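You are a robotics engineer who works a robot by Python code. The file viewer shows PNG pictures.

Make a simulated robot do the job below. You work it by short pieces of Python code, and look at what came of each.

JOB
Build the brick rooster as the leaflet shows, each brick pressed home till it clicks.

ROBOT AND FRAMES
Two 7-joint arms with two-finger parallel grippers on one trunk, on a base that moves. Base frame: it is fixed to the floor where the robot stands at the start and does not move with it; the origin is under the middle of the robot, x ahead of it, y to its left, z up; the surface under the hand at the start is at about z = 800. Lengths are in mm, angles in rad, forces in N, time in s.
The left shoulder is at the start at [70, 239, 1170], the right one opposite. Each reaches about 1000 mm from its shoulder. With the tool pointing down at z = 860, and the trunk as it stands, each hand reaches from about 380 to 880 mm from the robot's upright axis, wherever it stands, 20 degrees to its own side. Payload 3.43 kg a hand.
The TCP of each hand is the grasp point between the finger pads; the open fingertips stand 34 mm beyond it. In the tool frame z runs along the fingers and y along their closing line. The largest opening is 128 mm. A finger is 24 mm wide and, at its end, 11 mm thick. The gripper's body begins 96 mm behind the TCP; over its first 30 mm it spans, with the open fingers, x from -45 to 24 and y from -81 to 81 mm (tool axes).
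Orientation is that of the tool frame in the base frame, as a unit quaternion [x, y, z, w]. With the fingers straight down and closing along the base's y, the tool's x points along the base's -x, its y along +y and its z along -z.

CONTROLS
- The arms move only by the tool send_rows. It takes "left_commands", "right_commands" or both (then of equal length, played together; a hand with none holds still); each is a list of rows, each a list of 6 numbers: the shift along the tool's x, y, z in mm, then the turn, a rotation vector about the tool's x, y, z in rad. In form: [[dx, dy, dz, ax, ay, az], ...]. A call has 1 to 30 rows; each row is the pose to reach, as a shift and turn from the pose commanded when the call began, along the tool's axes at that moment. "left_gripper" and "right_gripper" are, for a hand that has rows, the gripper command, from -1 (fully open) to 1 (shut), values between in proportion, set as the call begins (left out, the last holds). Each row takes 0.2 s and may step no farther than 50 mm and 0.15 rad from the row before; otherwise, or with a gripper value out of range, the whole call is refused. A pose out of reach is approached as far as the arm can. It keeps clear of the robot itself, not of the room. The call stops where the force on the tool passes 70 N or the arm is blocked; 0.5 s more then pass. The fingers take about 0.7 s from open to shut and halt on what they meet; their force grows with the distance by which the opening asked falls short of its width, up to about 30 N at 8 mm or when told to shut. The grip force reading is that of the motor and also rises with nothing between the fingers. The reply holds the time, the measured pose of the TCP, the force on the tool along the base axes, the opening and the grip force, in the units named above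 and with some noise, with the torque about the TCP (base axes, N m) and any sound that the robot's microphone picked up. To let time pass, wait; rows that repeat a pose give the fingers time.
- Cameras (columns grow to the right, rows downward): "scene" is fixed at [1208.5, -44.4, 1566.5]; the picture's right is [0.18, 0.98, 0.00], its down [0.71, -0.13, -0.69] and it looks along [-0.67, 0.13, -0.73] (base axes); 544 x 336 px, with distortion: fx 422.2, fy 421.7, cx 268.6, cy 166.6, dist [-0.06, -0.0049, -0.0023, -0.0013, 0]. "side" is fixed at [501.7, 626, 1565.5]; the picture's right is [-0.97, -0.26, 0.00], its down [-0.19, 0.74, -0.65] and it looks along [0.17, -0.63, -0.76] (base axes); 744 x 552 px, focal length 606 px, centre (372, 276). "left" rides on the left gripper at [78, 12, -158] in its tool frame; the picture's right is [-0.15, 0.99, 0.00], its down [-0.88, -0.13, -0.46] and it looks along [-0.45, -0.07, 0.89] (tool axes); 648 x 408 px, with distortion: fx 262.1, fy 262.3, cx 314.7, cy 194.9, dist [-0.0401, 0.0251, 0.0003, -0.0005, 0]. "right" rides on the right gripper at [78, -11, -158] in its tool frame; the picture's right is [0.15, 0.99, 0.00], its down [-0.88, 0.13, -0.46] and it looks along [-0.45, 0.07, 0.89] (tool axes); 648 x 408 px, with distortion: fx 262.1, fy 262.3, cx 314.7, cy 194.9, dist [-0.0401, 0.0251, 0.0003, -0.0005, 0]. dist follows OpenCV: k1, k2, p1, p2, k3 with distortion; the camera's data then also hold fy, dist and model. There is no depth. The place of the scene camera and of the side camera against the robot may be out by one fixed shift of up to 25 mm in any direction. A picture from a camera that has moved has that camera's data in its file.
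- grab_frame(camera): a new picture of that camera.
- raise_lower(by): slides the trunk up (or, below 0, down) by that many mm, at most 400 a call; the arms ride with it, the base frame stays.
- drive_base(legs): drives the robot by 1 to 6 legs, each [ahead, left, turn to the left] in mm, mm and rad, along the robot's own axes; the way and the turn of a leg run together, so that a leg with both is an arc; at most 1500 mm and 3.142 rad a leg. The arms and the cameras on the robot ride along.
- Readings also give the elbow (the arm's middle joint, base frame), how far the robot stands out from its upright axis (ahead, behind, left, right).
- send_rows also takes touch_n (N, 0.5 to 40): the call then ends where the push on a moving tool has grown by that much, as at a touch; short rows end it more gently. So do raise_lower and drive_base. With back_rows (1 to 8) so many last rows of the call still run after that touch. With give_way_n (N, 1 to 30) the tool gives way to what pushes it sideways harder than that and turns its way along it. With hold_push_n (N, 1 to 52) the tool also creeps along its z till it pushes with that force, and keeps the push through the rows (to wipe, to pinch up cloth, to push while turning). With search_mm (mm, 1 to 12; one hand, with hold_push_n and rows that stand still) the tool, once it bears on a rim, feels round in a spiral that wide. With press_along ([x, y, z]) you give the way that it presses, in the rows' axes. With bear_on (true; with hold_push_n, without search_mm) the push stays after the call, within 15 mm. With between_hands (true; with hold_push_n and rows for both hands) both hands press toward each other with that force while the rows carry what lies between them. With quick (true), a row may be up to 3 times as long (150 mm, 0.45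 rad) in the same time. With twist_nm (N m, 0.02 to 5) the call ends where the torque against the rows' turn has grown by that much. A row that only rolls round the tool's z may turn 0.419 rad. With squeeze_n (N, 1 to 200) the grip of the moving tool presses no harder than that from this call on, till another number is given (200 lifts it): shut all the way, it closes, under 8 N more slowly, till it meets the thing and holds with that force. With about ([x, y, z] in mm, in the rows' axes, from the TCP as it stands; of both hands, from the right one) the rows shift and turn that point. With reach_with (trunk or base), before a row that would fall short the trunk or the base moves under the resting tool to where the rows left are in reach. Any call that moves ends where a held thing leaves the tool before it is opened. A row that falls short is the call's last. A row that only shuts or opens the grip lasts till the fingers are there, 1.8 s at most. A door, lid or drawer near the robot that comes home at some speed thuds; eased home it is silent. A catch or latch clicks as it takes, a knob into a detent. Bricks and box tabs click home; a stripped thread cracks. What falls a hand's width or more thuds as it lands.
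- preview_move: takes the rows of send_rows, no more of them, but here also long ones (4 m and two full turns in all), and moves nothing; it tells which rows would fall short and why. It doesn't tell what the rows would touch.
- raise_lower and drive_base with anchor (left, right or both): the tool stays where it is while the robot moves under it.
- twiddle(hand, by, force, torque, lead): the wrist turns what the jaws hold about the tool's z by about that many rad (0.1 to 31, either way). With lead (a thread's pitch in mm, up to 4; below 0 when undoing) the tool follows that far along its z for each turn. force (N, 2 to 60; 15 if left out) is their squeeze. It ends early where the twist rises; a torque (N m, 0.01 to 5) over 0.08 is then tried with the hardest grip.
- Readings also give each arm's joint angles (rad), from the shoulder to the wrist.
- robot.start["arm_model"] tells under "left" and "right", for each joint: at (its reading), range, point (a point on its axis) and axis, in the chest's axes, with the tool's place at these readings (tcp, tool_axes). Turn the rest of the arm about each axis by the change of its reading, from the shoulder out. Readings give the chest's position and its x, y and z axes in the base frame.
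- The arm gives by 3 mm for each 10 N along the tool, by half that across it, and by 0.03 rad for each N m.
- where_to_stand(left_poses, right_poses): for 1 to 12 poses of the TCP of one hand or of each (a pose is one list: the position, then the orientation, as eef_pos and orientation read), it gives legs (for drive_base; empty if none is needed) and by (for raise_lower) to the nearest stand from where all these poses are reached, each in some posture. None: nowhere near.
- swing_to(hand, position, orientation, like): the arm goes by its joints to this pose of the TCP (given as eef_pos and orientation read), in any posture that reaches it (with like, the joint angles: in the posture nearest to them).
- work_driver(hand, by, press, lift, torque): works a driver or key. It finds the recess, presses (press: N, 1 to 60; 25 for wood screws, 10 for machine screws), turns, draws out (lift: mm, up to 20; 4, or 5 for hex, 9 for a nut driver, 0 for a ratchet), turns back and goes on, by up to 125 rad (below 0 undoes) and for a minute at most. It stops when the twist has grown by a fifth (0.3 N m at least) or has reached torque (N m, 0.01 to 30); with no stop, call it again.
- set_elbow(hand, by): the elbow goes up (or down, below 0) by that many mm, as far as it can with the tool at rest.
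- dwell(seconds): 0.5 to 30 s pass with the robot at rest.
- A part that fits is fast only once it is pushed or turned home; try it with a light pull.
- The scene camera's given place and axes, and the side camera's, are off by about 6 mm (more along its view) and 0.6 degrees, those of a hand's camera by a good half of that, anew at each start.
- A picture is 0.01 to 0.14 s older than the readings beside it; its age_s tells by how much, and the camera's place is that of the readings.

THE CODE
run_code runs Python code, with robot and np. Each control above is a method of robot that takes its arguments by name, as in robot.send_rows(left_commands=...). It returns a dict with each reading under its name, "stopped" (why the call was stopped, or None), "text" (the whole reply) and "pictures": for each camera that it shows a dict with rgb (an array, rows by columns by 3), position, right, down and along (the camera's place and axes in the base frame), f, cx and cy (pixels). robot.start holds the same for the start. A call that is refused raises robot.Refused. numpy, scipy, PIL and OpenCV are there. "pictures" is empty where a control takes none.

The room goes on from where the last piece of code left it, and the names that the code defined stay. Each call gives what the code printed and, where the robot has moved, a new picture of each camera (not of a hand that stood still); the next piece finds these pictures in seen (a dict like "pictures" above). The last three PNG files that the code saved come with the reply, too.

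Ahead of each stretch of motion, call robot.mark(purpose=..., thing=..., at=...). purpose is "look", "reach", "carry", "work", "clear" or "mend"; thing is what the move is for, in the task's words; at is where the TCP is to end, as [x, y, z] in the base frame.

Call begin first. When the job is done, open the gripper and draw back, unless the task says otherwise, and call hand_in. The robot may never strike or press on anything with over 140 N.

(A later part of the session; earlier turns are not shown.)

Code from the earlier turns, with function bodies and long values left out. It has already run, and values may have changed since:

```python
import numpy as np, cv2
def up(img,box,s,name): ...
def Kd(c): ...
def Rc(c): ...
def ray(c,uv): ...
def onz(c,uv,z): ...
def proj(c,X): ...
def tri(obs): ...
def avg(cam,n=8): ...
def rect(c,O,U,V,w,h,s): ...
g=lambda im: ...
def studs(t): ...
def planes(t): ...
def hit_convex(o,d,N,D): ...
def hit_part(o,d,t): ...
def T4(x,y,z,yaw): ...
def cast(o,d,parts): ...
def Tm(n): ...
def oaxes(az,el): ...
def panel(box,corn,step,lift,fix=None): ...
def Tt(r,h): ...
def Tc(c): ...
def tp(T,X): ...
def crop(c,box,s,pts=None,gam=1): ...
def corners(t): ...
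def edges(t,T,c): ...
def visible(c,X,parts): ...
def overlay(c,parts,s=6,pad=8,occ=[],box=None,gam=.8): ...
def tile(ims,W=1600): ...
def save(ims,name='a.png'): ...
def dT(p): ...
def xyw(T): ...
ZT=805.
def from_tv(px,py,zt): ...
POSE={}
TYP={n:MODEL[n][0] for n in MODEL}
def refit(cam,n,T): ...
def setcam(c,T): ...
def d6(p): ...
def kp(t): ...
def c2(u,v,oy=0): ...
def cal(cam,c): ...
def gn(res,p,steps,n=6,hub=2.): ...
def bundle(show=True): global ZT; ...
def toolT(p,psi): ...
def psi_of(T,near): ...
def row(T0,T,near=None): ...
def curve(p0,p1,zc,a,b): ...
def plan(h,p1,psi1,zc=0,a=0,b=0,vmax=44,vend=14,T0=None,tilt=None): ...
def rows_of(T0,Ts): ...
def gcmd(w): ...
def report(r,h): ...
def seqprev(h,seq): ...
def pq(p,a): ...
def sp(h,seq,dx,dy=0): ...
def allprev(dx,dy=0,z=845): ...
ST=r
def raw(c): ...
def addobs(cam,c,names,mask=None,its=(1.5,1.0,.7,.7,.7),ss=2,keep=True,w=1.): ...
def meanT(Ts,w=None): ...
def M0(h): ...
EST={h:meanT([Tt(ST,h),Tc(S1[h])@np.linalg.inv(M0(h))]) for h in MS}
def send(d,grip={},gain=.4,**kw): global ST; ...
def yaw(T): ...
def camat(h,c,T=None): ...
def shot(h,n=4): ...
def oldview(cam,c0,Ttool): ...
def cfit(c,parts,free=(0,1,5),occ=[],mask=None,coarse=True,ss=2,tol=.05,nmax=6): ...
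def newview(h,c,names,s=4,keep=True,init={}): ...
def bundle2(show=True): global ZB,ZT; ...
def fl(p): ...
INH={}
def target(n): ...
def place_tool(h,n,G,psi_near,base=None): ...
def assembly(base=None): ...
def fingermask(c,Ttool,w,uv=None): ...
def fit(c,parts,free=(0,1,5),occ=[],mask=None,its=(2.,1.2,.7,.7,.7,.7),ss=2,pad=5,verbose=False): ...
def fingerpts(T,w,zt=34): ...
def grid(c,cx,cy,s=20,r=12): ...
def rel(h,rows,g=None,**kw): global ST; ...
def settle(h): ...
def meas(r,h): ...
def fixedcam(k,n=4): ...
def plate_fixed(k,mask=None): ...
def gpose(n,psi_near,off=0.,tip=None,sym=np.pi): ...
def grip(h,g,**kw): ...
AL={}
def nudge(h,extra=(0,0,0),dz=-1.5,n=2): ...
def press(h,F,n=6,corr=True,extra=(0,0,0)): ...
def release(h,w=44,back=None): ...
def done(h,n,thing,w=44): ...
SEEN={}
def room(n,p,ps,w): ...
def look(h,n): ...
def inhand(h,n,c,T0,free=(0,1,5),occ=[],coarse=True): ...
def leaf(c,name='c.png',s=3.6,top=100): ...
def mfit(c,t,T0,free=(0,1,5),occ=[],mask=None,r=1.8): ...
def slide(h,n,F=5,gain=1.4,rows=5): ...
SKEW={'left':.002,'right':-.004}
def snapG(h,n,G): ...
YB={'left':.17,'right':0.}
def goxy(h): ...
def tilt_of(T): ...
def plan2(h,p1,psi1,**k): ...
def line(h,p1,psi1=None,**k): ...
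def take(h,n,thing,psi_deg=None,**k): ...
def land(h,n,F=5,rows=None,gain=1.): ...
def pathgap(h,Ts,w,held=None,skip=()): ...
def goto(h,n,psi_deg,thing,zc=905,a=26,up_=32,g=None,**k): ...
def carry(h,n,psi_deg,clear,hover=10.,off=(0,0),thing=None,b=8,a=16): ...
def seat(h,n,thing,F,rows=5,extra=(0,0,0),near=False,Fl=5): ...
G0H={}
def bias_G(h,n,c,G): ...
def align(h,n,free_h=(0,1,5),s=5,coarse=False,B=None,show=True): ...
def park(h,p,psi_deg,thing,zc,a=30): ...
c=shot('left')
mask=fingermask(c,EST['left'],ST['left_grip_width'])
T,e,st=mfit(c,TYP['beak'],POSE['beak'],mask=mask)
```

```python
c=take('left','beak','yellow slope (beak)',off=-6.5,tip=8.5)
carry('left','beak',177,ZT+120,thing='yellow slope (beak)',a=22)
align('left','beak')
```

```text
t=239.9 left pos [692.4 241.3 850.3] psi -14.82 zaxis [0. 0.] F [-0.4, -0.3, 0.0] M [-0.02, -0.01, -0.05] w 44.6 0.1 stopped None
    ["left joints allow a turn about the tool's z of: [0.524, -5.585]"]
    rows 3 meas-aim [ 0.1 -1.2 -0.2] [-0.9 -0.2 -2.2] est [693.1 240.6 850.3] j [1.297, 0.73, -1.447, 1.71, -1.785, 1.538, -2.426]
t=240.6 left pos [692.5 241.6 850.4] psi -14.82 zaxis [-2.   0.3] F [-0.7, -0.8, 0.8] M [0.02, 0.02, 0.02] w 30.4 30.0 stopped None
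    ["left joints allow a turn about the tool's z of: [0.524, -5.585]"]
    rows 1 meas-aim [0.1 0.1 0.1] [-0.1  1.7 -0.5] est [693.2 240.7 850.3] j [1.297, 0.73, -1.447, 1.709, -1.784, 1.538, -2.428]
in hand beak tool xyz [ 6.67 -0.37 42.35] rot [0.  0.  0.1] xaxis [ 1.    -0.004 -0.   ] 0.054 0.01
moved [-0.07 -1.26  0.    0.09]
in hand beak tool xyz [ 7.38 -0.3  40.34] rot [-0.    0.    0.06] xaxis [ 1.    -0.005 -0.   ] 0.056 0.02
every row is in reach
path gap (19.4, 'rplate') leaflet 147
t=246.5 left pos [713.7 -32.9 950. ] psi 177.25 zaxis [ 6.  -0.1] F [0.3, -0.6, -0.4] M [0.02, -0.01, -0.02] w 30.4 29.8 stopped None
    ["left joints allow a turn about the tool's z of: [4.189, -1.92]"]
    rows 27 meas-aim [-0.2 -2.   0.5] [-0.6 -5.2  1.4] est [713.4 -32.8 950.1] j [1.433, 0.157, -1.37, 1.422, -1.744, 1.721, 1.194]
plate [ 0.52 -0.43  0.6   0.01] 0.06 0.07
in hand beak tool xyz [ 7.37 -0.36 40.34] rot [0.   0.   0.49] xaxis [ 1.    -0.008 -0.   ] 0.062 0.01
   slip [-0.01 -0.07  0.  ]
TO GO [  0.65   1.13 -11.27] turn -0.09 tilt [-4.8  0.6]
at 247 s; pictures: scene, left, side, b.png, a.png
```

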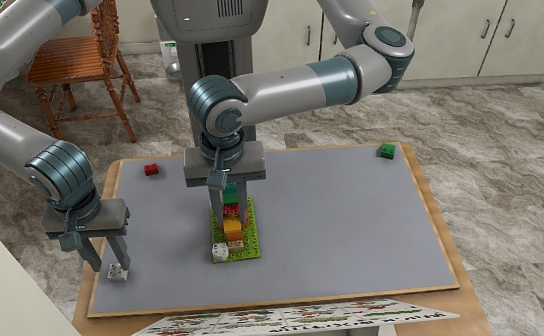

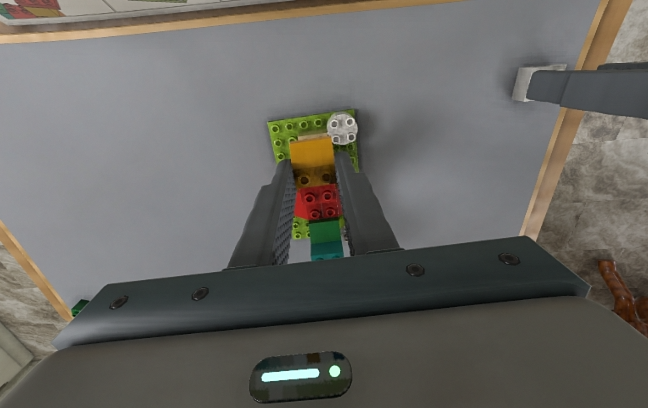

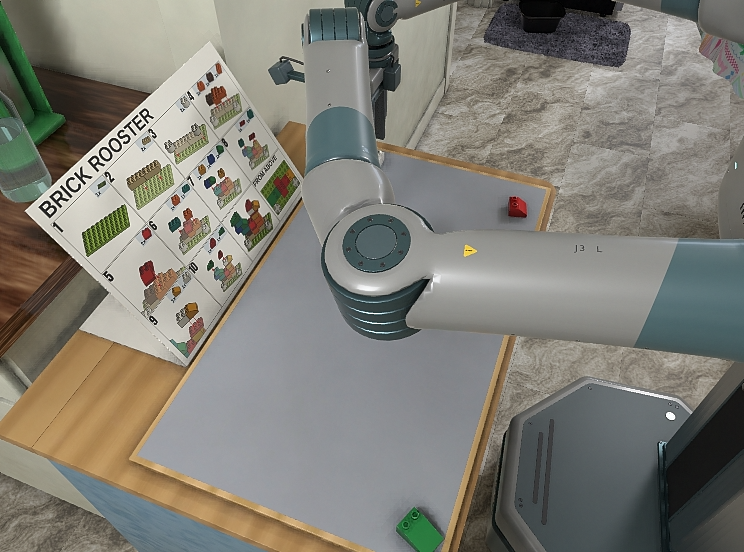

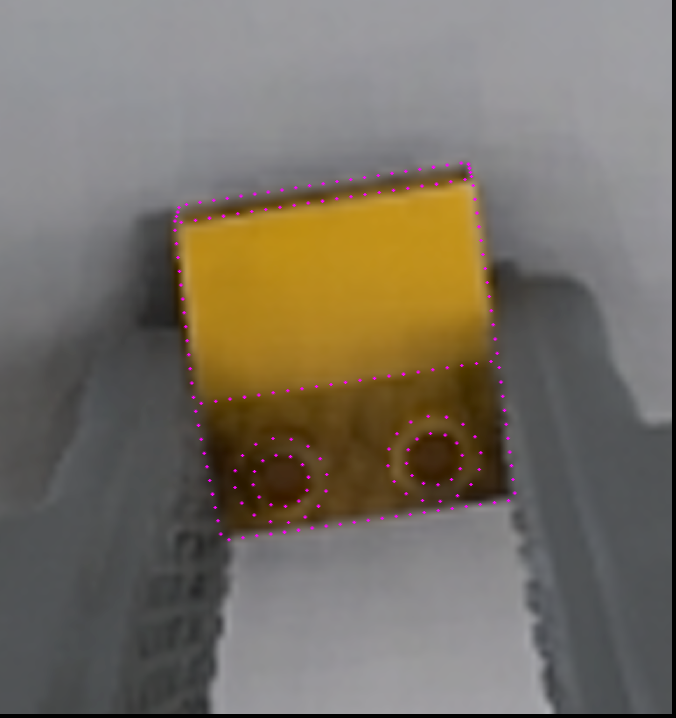

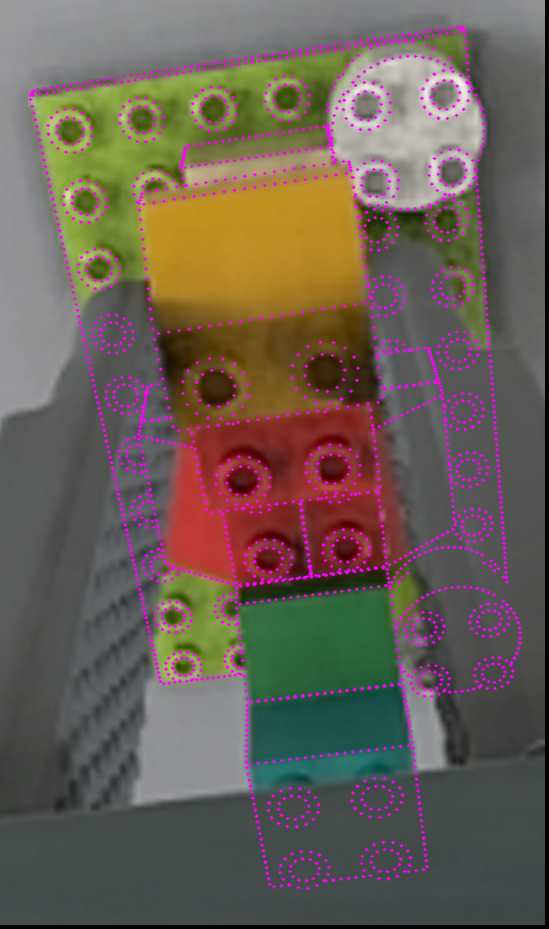

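```python
ok=seat('left','beak','yellow slope (beak)',13,Fl=4.5)
```

```text
t=247.9 left pos [714.1 -29.6 943.9] psi 177.25 zaxis [ 6.  -0.1] F [-0.3, 1.5, 3.0] M [0.01, 0.02, -0.02] w 30.4 30.3 stopped None
    ["left joints allow a turn about the tool's z of: [4.189, -1.92]"]
    est [714.  -30.5 943.6] mean F [-0.25, 0.09, 0.08]
plate [0.6  0.56 2.48 0.21] 0.06 0.01
in hand beak tool xyz [ 7.31 -0.37 40.34] rot [-0.   -0.    0.42] xaxis [ 1.    -0.007 -0.   ] 0.065 0.01
   slip [-0.06 -0.07  0.  ]
TO GO [-0.06  0.06 -3.49] turn 0.12 tilt [-5.8 -0.4]
t=249.1 left pos [714.1 -30.3 940.9] psi 177.25 zaxis [ 6.  -0.1] F [0.0, 0.1, 12.0] M [0.09, 0.15, -0.04] w 30.4 30.3 stopped None
    ["left joints allow a turn about the tool's z of: [4.189, -1.92]", 'heard: click']
    est [714.3 -30.8 940. ] mean F [-0.67, 0.38, 7.38]
sank 3.6 of 3.5 CLICK
plate [0.79 0.27 1.86 0.21] 0.058 0.04
in hand beak tool xyz [ 7.32 -0.37 40.34] rot [-0.    0.    0.33] xaxis [ 1.    -0.006 -0.   ] 0.062 0.01
   slip [-0.05 -0.07  0.  ]
TO GO [-0.16  0.11 -0.3 ] turn 0.14 tilt [-5.6  0.6]
CLICKED
at 249 s; pictures: scene, left, side, a.png
```

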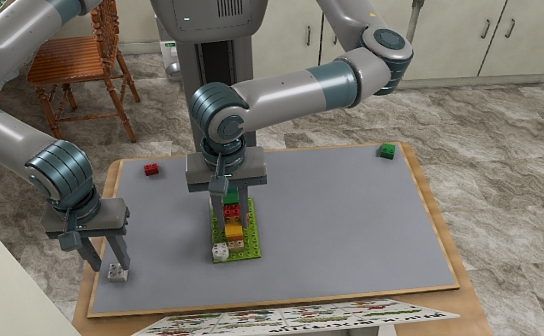

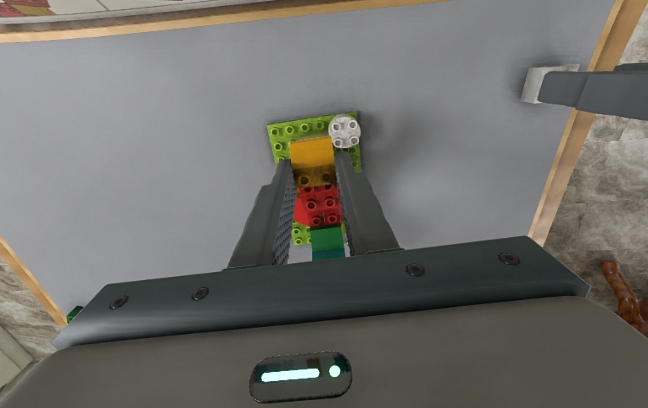

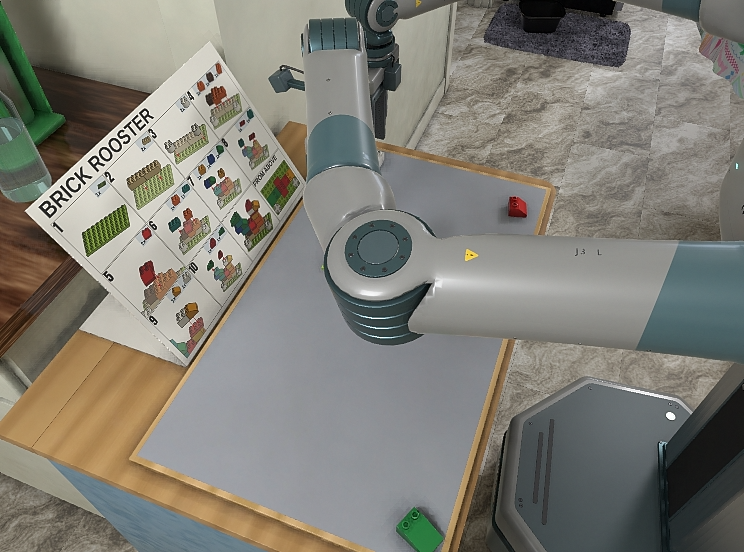

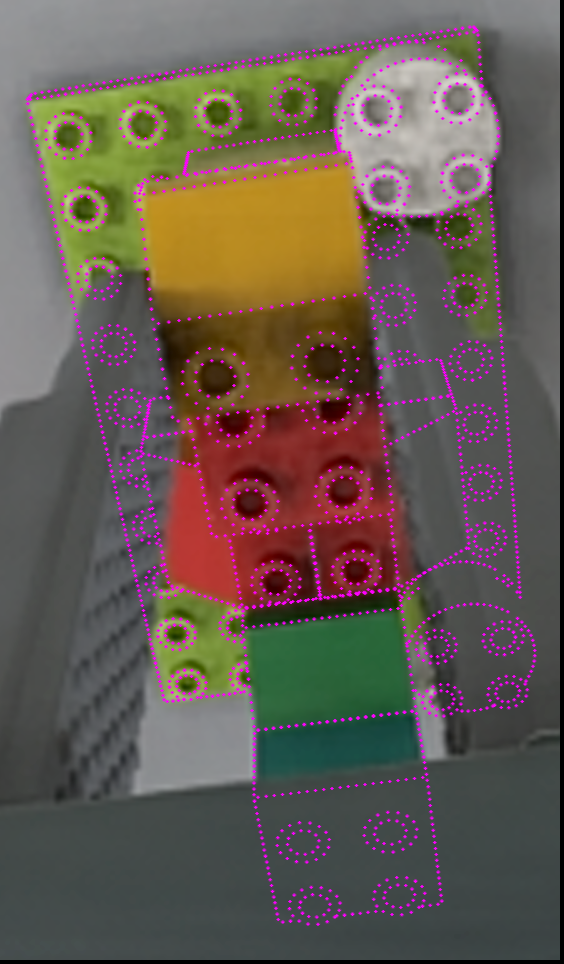

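```python
done('left','beak','yellow slope (beak)',44)
print(xyw(POSE['gs3']))
c=goto('left','gs3',150,'green 2x3 slope (tail)',zc=980,a=26,off=-8.5,tip=8)
```

```text
t=249.7 left pos [714.3 -30.4 940.8] psi 177.25 zaxis [ 2. -0.] F [-0.3, 0.4, 4.1] M [-0.05, 0.06, 0.0] w 30.4 30.5 stopped None
    ["left joints allow a turn about the tool's z of: [4.189, -1.92]"]
    est [713.9 -30.7 940.4] mean F None
t=251.3 left pos [714.4 -30.  941. ] psi 177.25 zaxis [ 2. -0.] F [-0.2, 0.3, 0.0] M [0.03, 0.0, -0.01] w 44.2 0.1 stopped None
    ["left joints allow a turn about the tool's z of: [4.189, -1.92]"]
    est [714.  -30.3 940.6] mean F [0.09, 0.0, 0.14]
[497.36 387.52 807.95 149.73]
every row is in reach
path gap (11.6, 'beak') leaflet 156
path gap (99, '') leaflet 201
t=254.9 left pos [504.9 384.8 879.9] psi 149.98 zaxis [ 0.9 -4.4] F [0.0, -1.2, 0.0] M [0.01, 0.02, -0.01] w 44.2 0.0 stopped None
    ["left joints allow a turn about the tool's z of: [3.316, -2.443]"]
    rows 15 meas-aim [-0.1  2.  -2.3] [-2.8 -1.1  3.6] est [504.6 385.  879.9] j [1.196, 1.295, -1.393, 2.26, -1.77, 1.489, 0.44]
seen gs3 [ 0.01 -1.61  0.    0.81] 0.073 0.02
at 255 s; pictures: scene, left, side, a.png
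```

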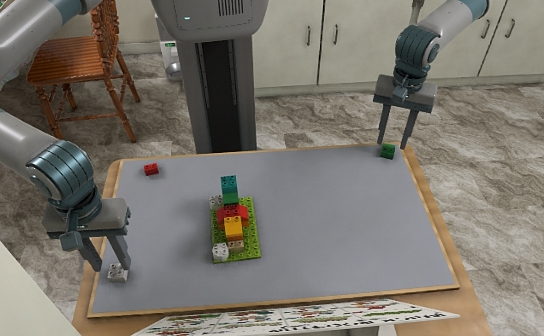

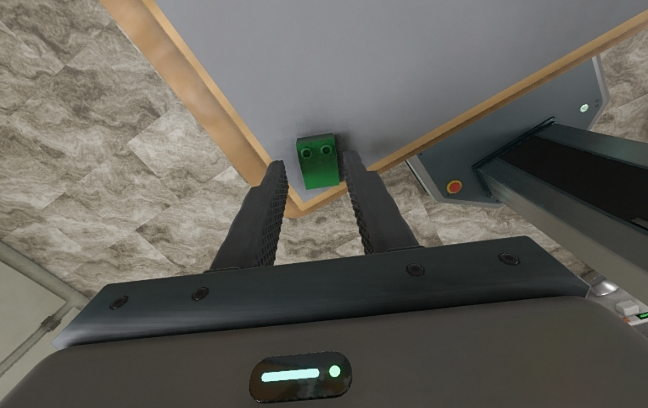

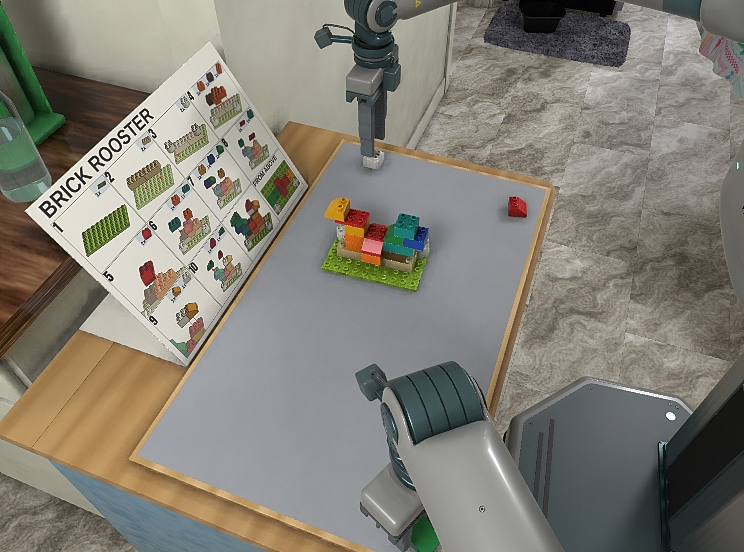

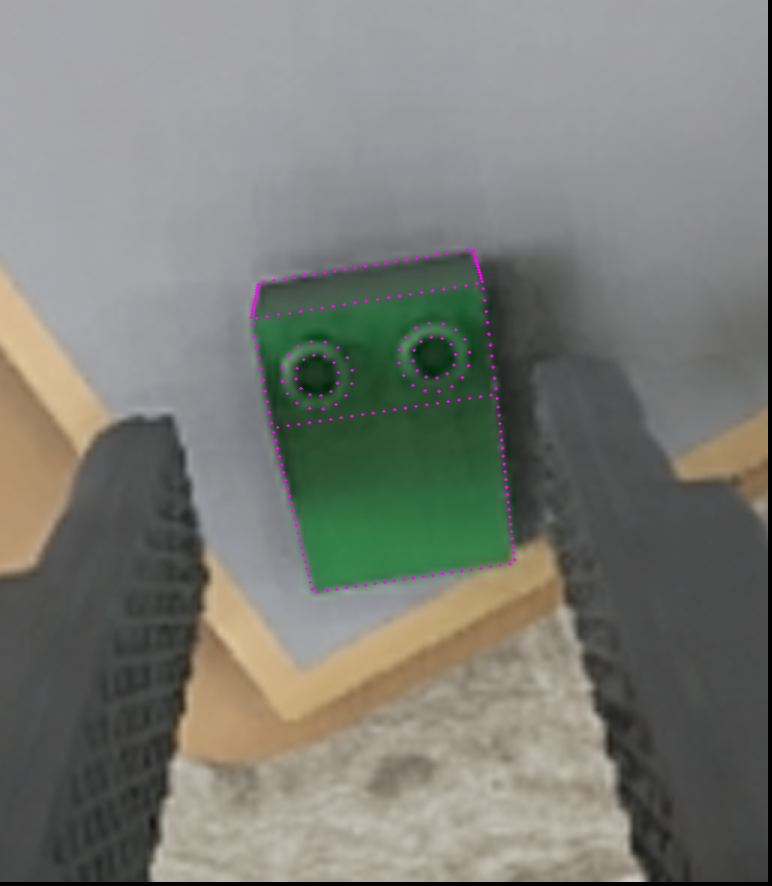

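```python
c=take('right','white','white 2x2 brick',sym=np.pi/2)
carry('right','white',-183,ZT+128,off=(-3.5,0),thing='white 2x2 brick',a=22,b=20)
align('right','white')
```

```text
t=256.1 right pos [ 724.9 -266.8  849.9] psi -186.31 zaxis [ 0. -0.] F [0.7, -0.4, 0.0] M [-0.03, -0.02, -0.02] w 44.6 0.0 stopped None
    ["right joints allow a turn about the tool's z of: [2.094, -3.84]"]
    rows 3 meas-aim [-0.2  2.9 -0.5] [-0.5 -0.1  2.9] est [ 725.  -266.8  850.5] j [1.311, 0.719, -1.452, 1.573, -1.768, 1.513, 0.955]
t=256.6 right pos [ 724.8 -266.3  849.8] psi -186.31 zaxis [-0.1 -2. ] F [0.7, 0.0, -0.8] M [0.0, -0.02, 0.02] w 30.5 29.9 stopped None
    ["right joints allow a turn about the tool's z of: [2.094, -3.84]"]
    rows 1 meas-aim [-0.4  0.1 -0.1] [-1.8  0.5 -0.2] est [ 724.8 -266.8  850.5] j [1.311, 0.717, -1.452, 1.573, -1.768, 1.515, 0.956]
in hand white tool xyz [ 1.38  0.07 42.55] rot [0.   0.   1.49] xaxis [ 1.    -0.024 -0.   ] 0.069 0.03
moved [1.01 2.11 0.   1.48]
in hand white tool xyz [ 2.03 -0.01 40.55] rot [ 0.    0.   -0.23] xaxis [ 1.   -0.02 -0.  ] 0.071 0.05
every row is in reach
path gap (6.3, 'beak') leaflet 73
t=259.8 right pos [683.5 -30.  948.8] psi -182.98 zaxis [-2.1 -1.9] F [-0.6, -1.1, 0.2] M [0.0, 0.05, -0.02] w 30.5 30.2 stopped None
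    ["right joints allow a turn about the tool's z of: [1.745, -4.189]"]
    rows 11 meas-aim [-0.4 -0.6 -0.8] [-2.7  2.5 -3.7] est [683.9 -29.5 949.3] j [1.445, 0.316, -1.419, 1.623, -1.688, 1.691, 1.34]
plate [-0.36 -0.16  2.53 -0.09] 0.068 0.03
in hand white tool xyz [ 1.6  -0.19 40.55] rot [0.   0.   0.73] xaxis [ 1.    -0.016 -0.   ] 0.09 0.02
   slip [-0.43 -0.18  0.  ]
TO GO [ 3.63  0.11 -8.93] turn 0.12 tilt [2.  2.1]
at 260 s; pictures: scene, right, side, b.png, a.png
```

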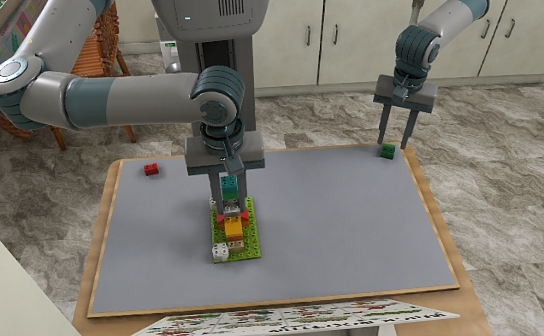

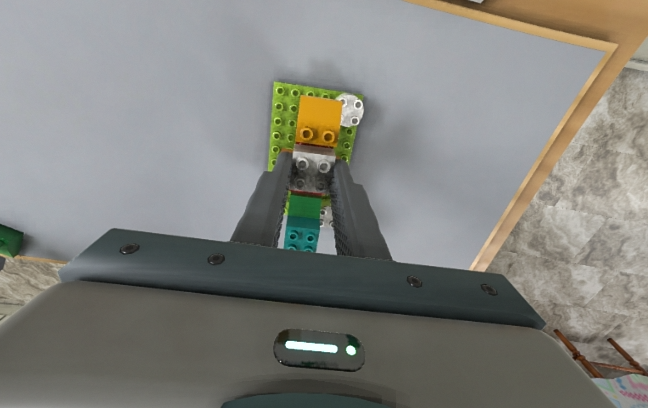

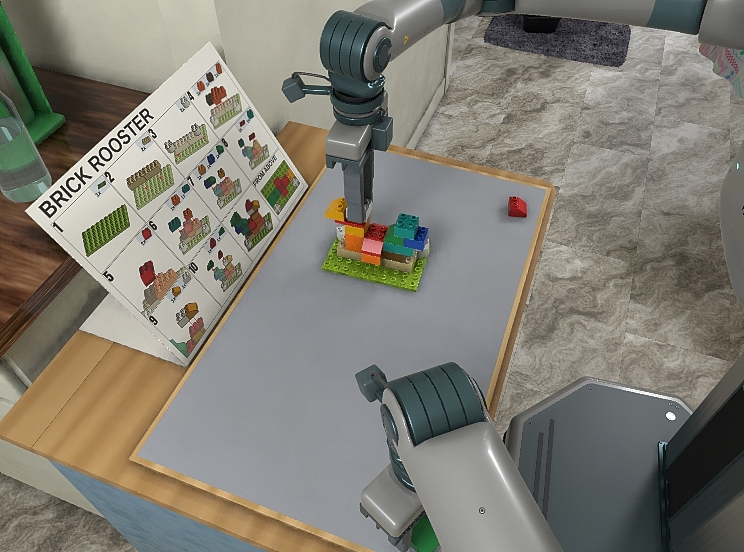

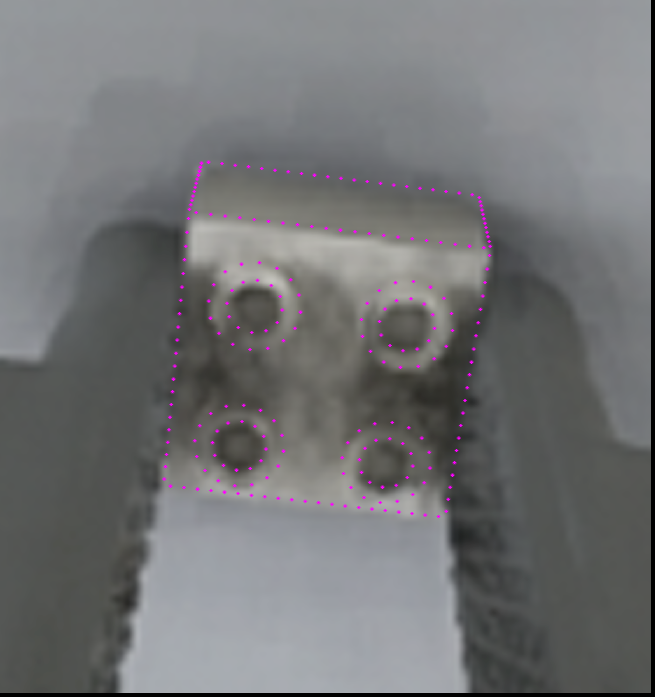

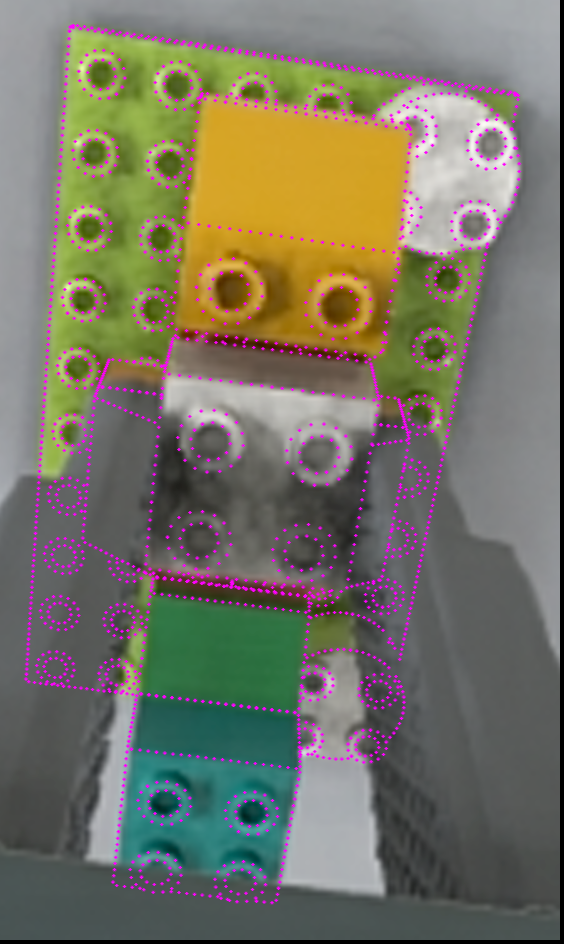

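```python
h='right';n='white';c=AL['c']
print(INH[h].round(3),SKEW,YB,G0H[h][:3,3])
Th=EST[h]@INH[h]
save([overlay(c,[(TYP[n],Th)],12,14),crop(c,(*np.floor(proj(c,tp(Th,corners(TYP[n]))).min(0)-14),*np.ceil(proj(c,tp(Th,corners(TYP[n]))).max(0)+14)),12,None,.8)],'b.png')
```

```text
[[ 1.    -0.002 -0.     1.859]
 [-0.002 -1.     0.    -0.081]
 [-0.    -0.    -1.    40.549]
 [ 0.     0.     0.     1.   ]] {'left': 0.002, 'right': 0.001} {'left': 0.17, 'right': 0.0} [ 2.029 -0.011 40.549]
at 260 s; pictures: b.png
```

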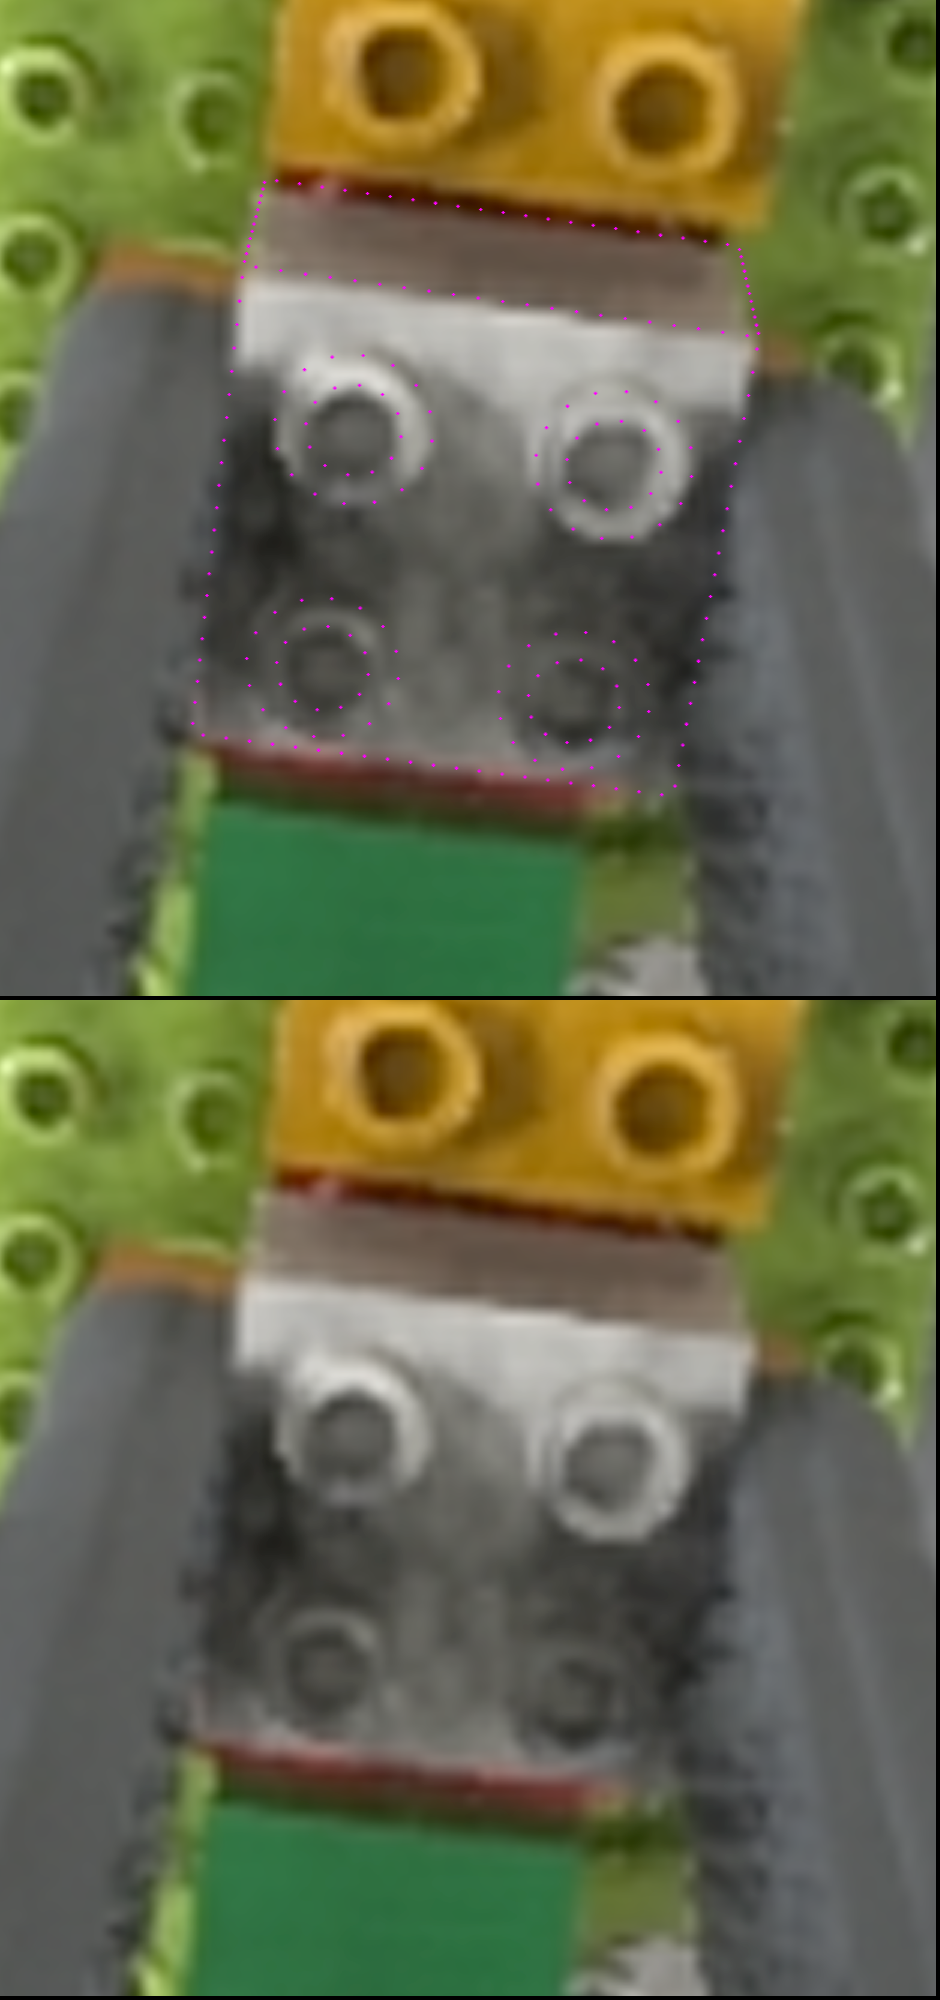

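```python
G0H['right'][0,3]=1.65;INH['right'][0,3]=1.65;AL['go'][0]+=.2
ok=seat('right','white','white 2x2 brick',20,extra=(-.6,0,0),near=True)
```

```text
t=260.6 right pos [686.9 -31.1 946.3] psi -182.98 zaxis [-2.1 -1.9] F [-0.1, -1.0, -0.4] M [0.03, 0.0, 0.0] w 30.5 30.1 stopped None
    ["right joints allow a turn about the tool's z of: [1.745, -4.189]"]
    rows 2 meas-aim [-0.4 -1.3 -1.4] [-0.8  0.3 -2.8] est [686.9 -30.4 946.7] j [1.445, 0.314, -1.419, 1.609, -1.689, 1.689, 1.33]
plate [-0.91  0.22  1.01 -0.05] 0.066 0.03
in hand white tool xyz [ 1.53 -0.21 40.55] rot [ 0.   -0.    1.18] xaxis [ 1.    -0.023 -0.   ] 0.085 0.02
   slip [-0.12 -0.2   0.  ]
TO GO [ 0.6   1.45 -7.38] turn 0.10 tilt [2.2 2.7]
t=261.8 right pos [688.3 -29.6 942.8] psi -182.63 zaxis [-2.1 -6. ] F [-0.4, 0.9, 5.9] M [-0.02, -0.03, -0.09] w 30.5 29.8 stopped None
    ["right joints allow a turn about the tool's z of: [1.745, -4.189]"]
    est [688.1 -29.5 942.6] mean F [-0.14, -0.29, 2.6]
plate [-0.5   0.07  1.24  0.13] 0.064 0.06
in hand white tool xyz [ 1.62 -0.25 40.55] rot [ 0.   -0.    0.51] xaxis [ 1.    -0.013 -0.   ] 0.084 0.01
   slip [-0.03 -0.24 -0.  ]
TO GO [-0.28  0.47 -3.12] turn 0.17 tilt [1.3 4.3]
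t=263.0 right pos [688.7 -29.7 939.1] psi -182.52 zaxis [-0.2 -8. ] F [-0.1, -0.7, 18.9] M [-0.13, 0.11, -0.04] w 30.5 30.4 stopped None
    ["right joints allow a turn about the tool's z of: [1.745, -4.189]", 'heard: click']
    est [688.9 -29.2 939.4] mean F [-0.27, -1.26, 12.91]
sank 3.2 of 3.1 CLICK
plate [0.56 0.17 1.22 0.16] 0.065 0.04
in hand white tool xyz [ 1.51 -0.17 40.55] rot [ 0.   -0.    0.33] xaxis [ 1.    -0.007 -0.   ] 0.084 0.03
   slip [-0.14 -0.16 -0.  ]
TO GO [-0.13  0.43  0.07] turn 0.05 tilt [-0.5  6.9]
CLICKED
at 263 s; pictures: scene, right, side, a.png
```

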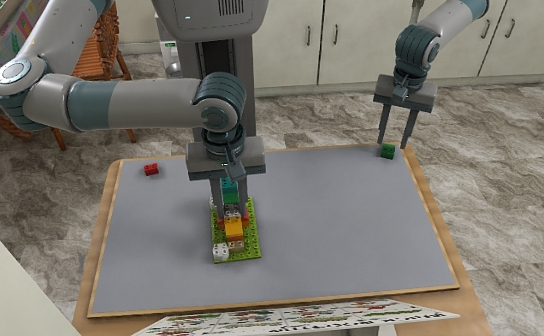

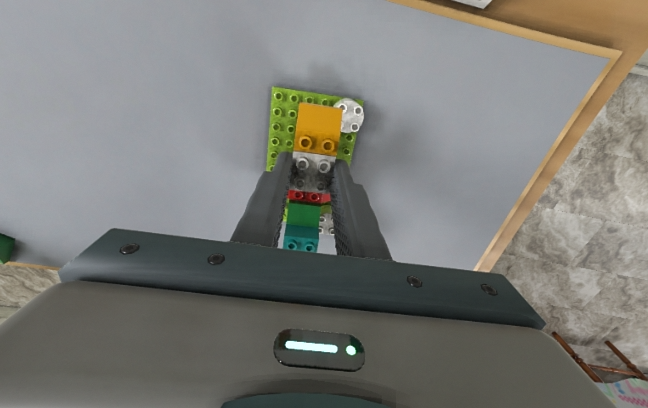

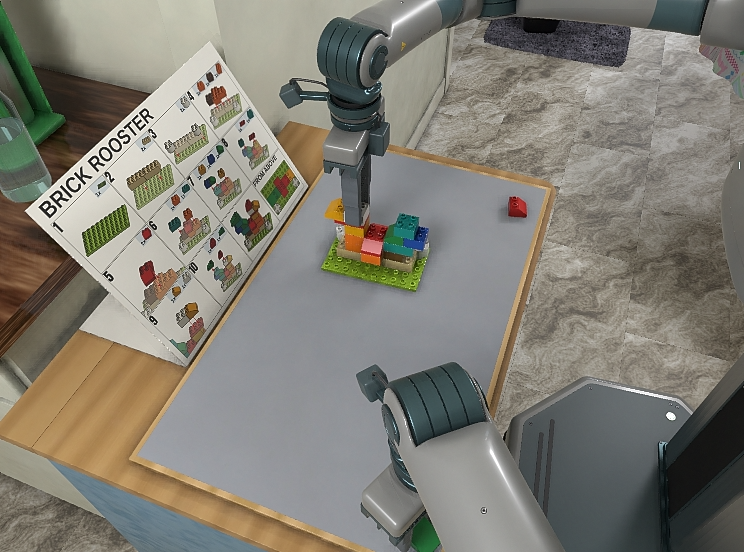

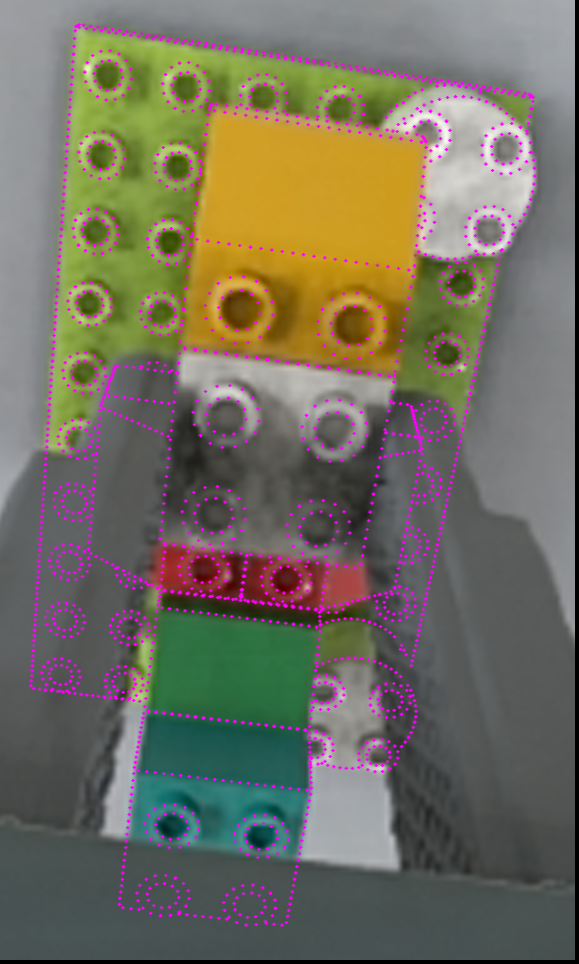

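```python
done('right','white','white 2x2 brick',44)
print(xyw(POSE['comb']))
c=goto('right','comb',-172,'red slope (comb)',zc=980,a=26,off=-2.5,tip=8)
```

```text
t=263.7 right pos [688.8 -29.7 939.2] psi -182.52 zaxis [-2.2 -8. ] F [-1.2, -0.2, 4.7] M [-0.06, 0.01, -0.06] w 30.5 30.2 stopped None
    ["right joints allow a turn about the tool's z of: [1.745, -4.189]"]
    est [689.  -29.4 939.6] mean F None
t=264.4 right pos [688.6 -29.5 939.2] psi -182.52 zaxis [-2.2 -8. ] F [-0.6, -0.4, -0.1] M [0.0, -0.02, 0.01] w 44.6 0.1 stopped None
    ["right joints allow a turn about the tool's z of: [1.745, -4.189]"]
    est [688.8 -29.2 939.7] mean F [0.21, -0.28, 0.17]
[ 444.42 -205.26  807.95 -171.53]
every row is in reach
path gap (9.8, 'white') leaflet 178
path gap (99, '') leaflet 214
t=268.0 right pos [ 447.5 -204.6  877.9] psi -171.98 zaxis [-2.  -0.1] F [-1.2, 0.0, -1.4] M [0.0, 0.0, -0.01] w 44.6 0.1 stopped None
    ["right joints allow a turn about the tool's z of: [1.571, -4.538]"]
    rows 12 meas-aim [ 0.  -0.3 -4.6] [ 4.6 -0.  -6.6] est [ 446.9 -205.2  877.3] j [1.216, 0.859, -1.464, 2.503, -1.841, 1.655, 1.475]
seen comb [ 0.48  0.56  0.   -0.55] 0.045 0.01
at 268 s; pictures: scene, right, side, a.png
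```

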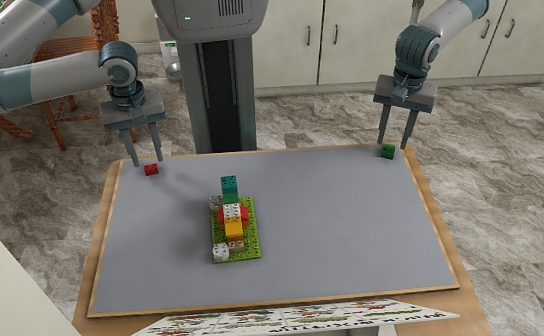

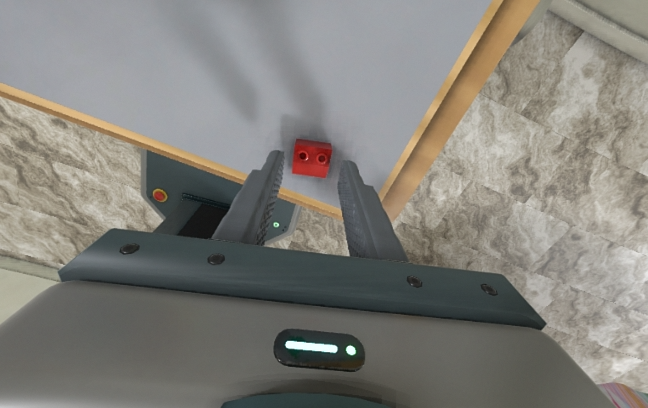

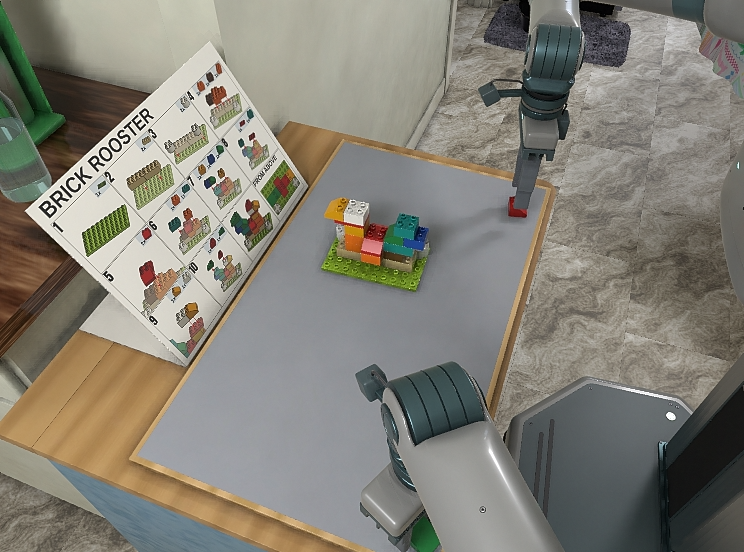

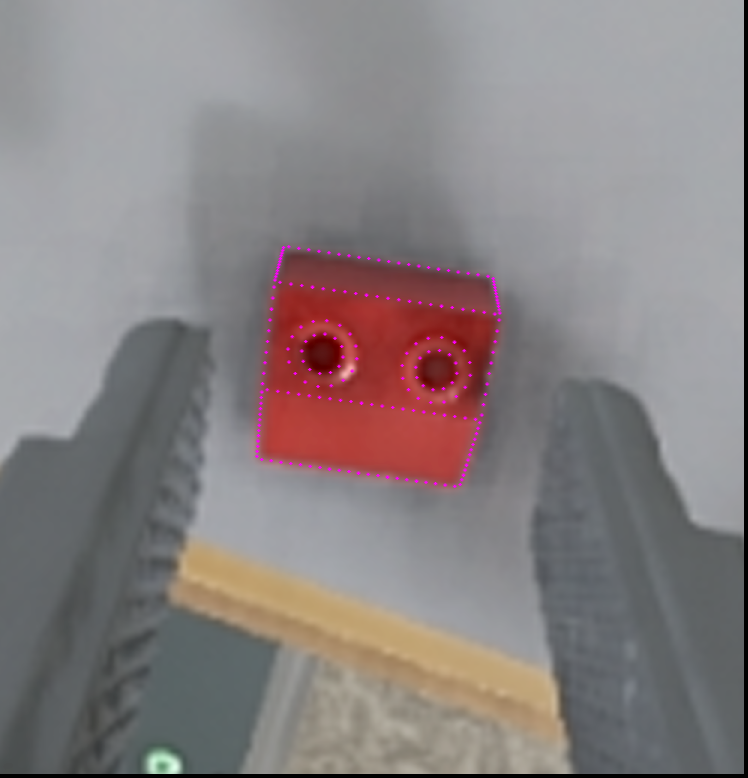

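```python
cs=fixedcam('side',8)
save([crop(cs,(160,125,310,345),6,None,.9)],'b.png')
```

```text
at 268 s; pictures: b.png
```

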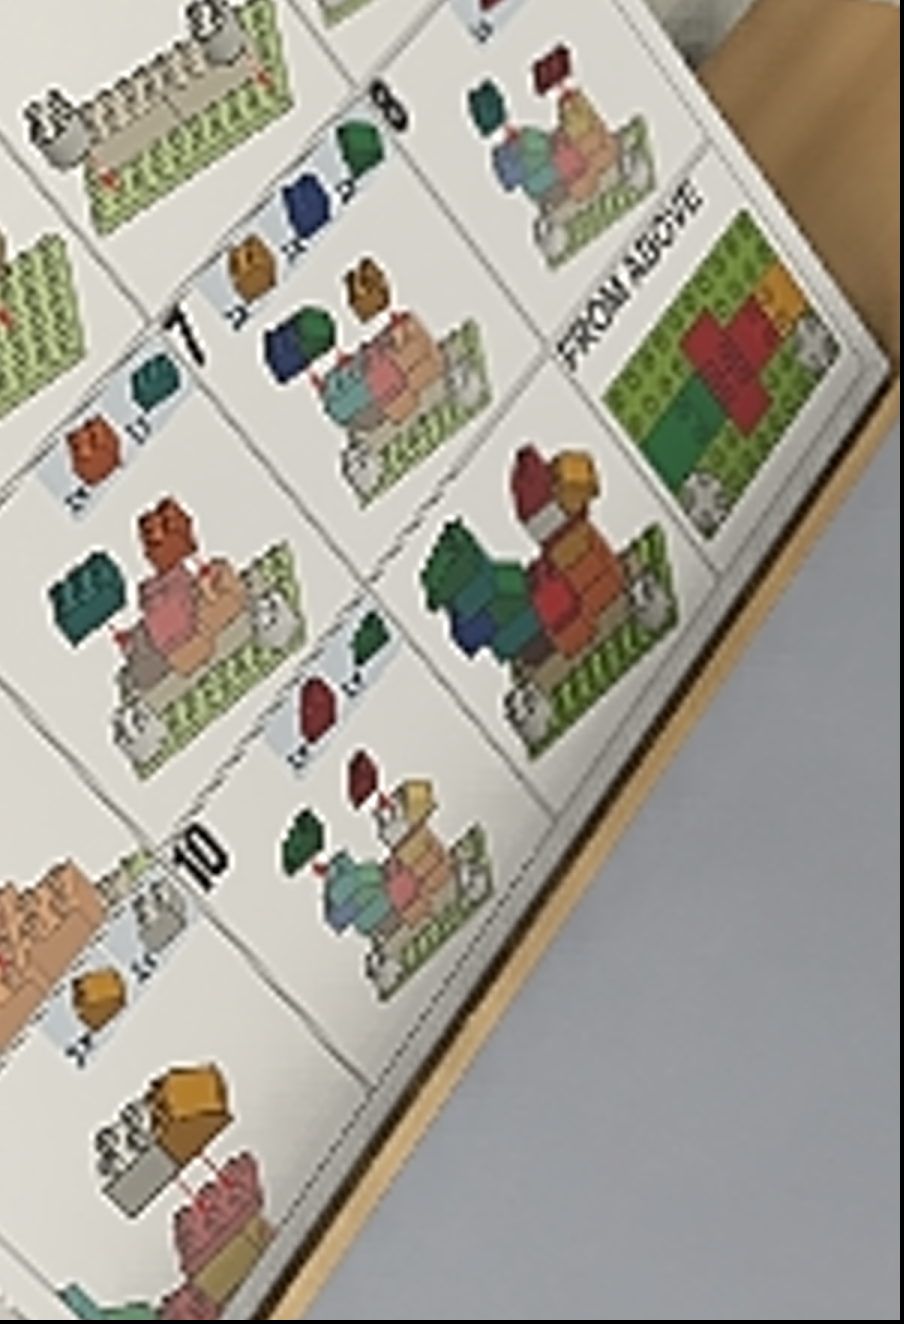

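```python
c=take('right','comb','red slope (comb)',off=-2.5,tip=8)
carry('right','comb',-183,ZT+136,thing='red slope (comb)',a=24)
align('right','comb')
```

```text
t=268.9 right pos [ 447.2 -203.   851.3] psi -171.98 zaxis [-2.  -0.1] F [0.2, -0.6, -0.4] M [0.01, 0.0, 0.0] w 44.6 0.1 stopped None
    ["right joints allow a turn about the tool's z of: [1.571, -4.538]"]
    rows 2 meas-aim [-0.8  1.5  1.9] [-0.2  1.8  3.9] est [ 446.7 -203.2  851.5] j [1.162, 0.853, -1.494, 2.477, -1.92, 1.635, 1.457]
t=269.6 right pos [ 447.  -203.4  851.6] psi -171.98 zaxis [-2.  -0.1] F [0.6, 0.4, 0.0] M [-0.01, 0.0, 0.03] w 30.5 30.2 stopped None
    ["right joints allow a turn about the tool's z of: [1.571, -4.538]"]
    rows 1 meas-aim [-0.4 -0.1  0.7] [-0.4 -0.1  0.7] est [ 446.5 -203.2  851.8] j [1.162, 0.853, -1.492, 2.478, -1.92, 1.637, 1.457]
in hand comb tool xyz [-3.77  0.02 43.91] rot [0.   0.   1.25] xaxis [-1.     0.018  0.002] 0.047 0.01
moved [-2.18  0.95  0.    1.25]
in hand comb tool xyz [-2.97 -0.04 41.91] rot [-0.    0.    0.08] xaxis [-1.     0.02   0.002] 0.047 0.04
every row is in reach
path gap (18.2, 'white') leaflet 183
t=272.7 right pos [693.7 -28.6 971.6] psi -182.18 zaxis [2. 2.] F [-0.7, 0.2, 0.1] M [0.03, -0.01, -0.04] w 30.5 30.1 stopped None
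    ["right joints allow a turn about the tool's z of: [1.745, -4.189]"]
    rows 13 meas-aim [0.3 0.9 1.1] [ 3.  -4.4  7.1] est [693.6 -28.5 971.3] j [1.459, 0.307, -1.384, 1.595, -1.681, 1.719, 1.307]
plate [-0.4  -0.08  1.06 -0.13] 0.061 0.12
in hand comb tool xyz [-3.43  0.03 41.91] rot [-0.   -0.    1.25] xaxis [-1.     0.025  0.002] 0.06 0.03
   slip [-0.46  0.07  0.  ]
TO GO [ -0.5   -0.96 -11.4 ] turn -0.52 tilt [-4.5 -2.1]
at 273 s; pictures: scene, right, side, b.png, a.png
```

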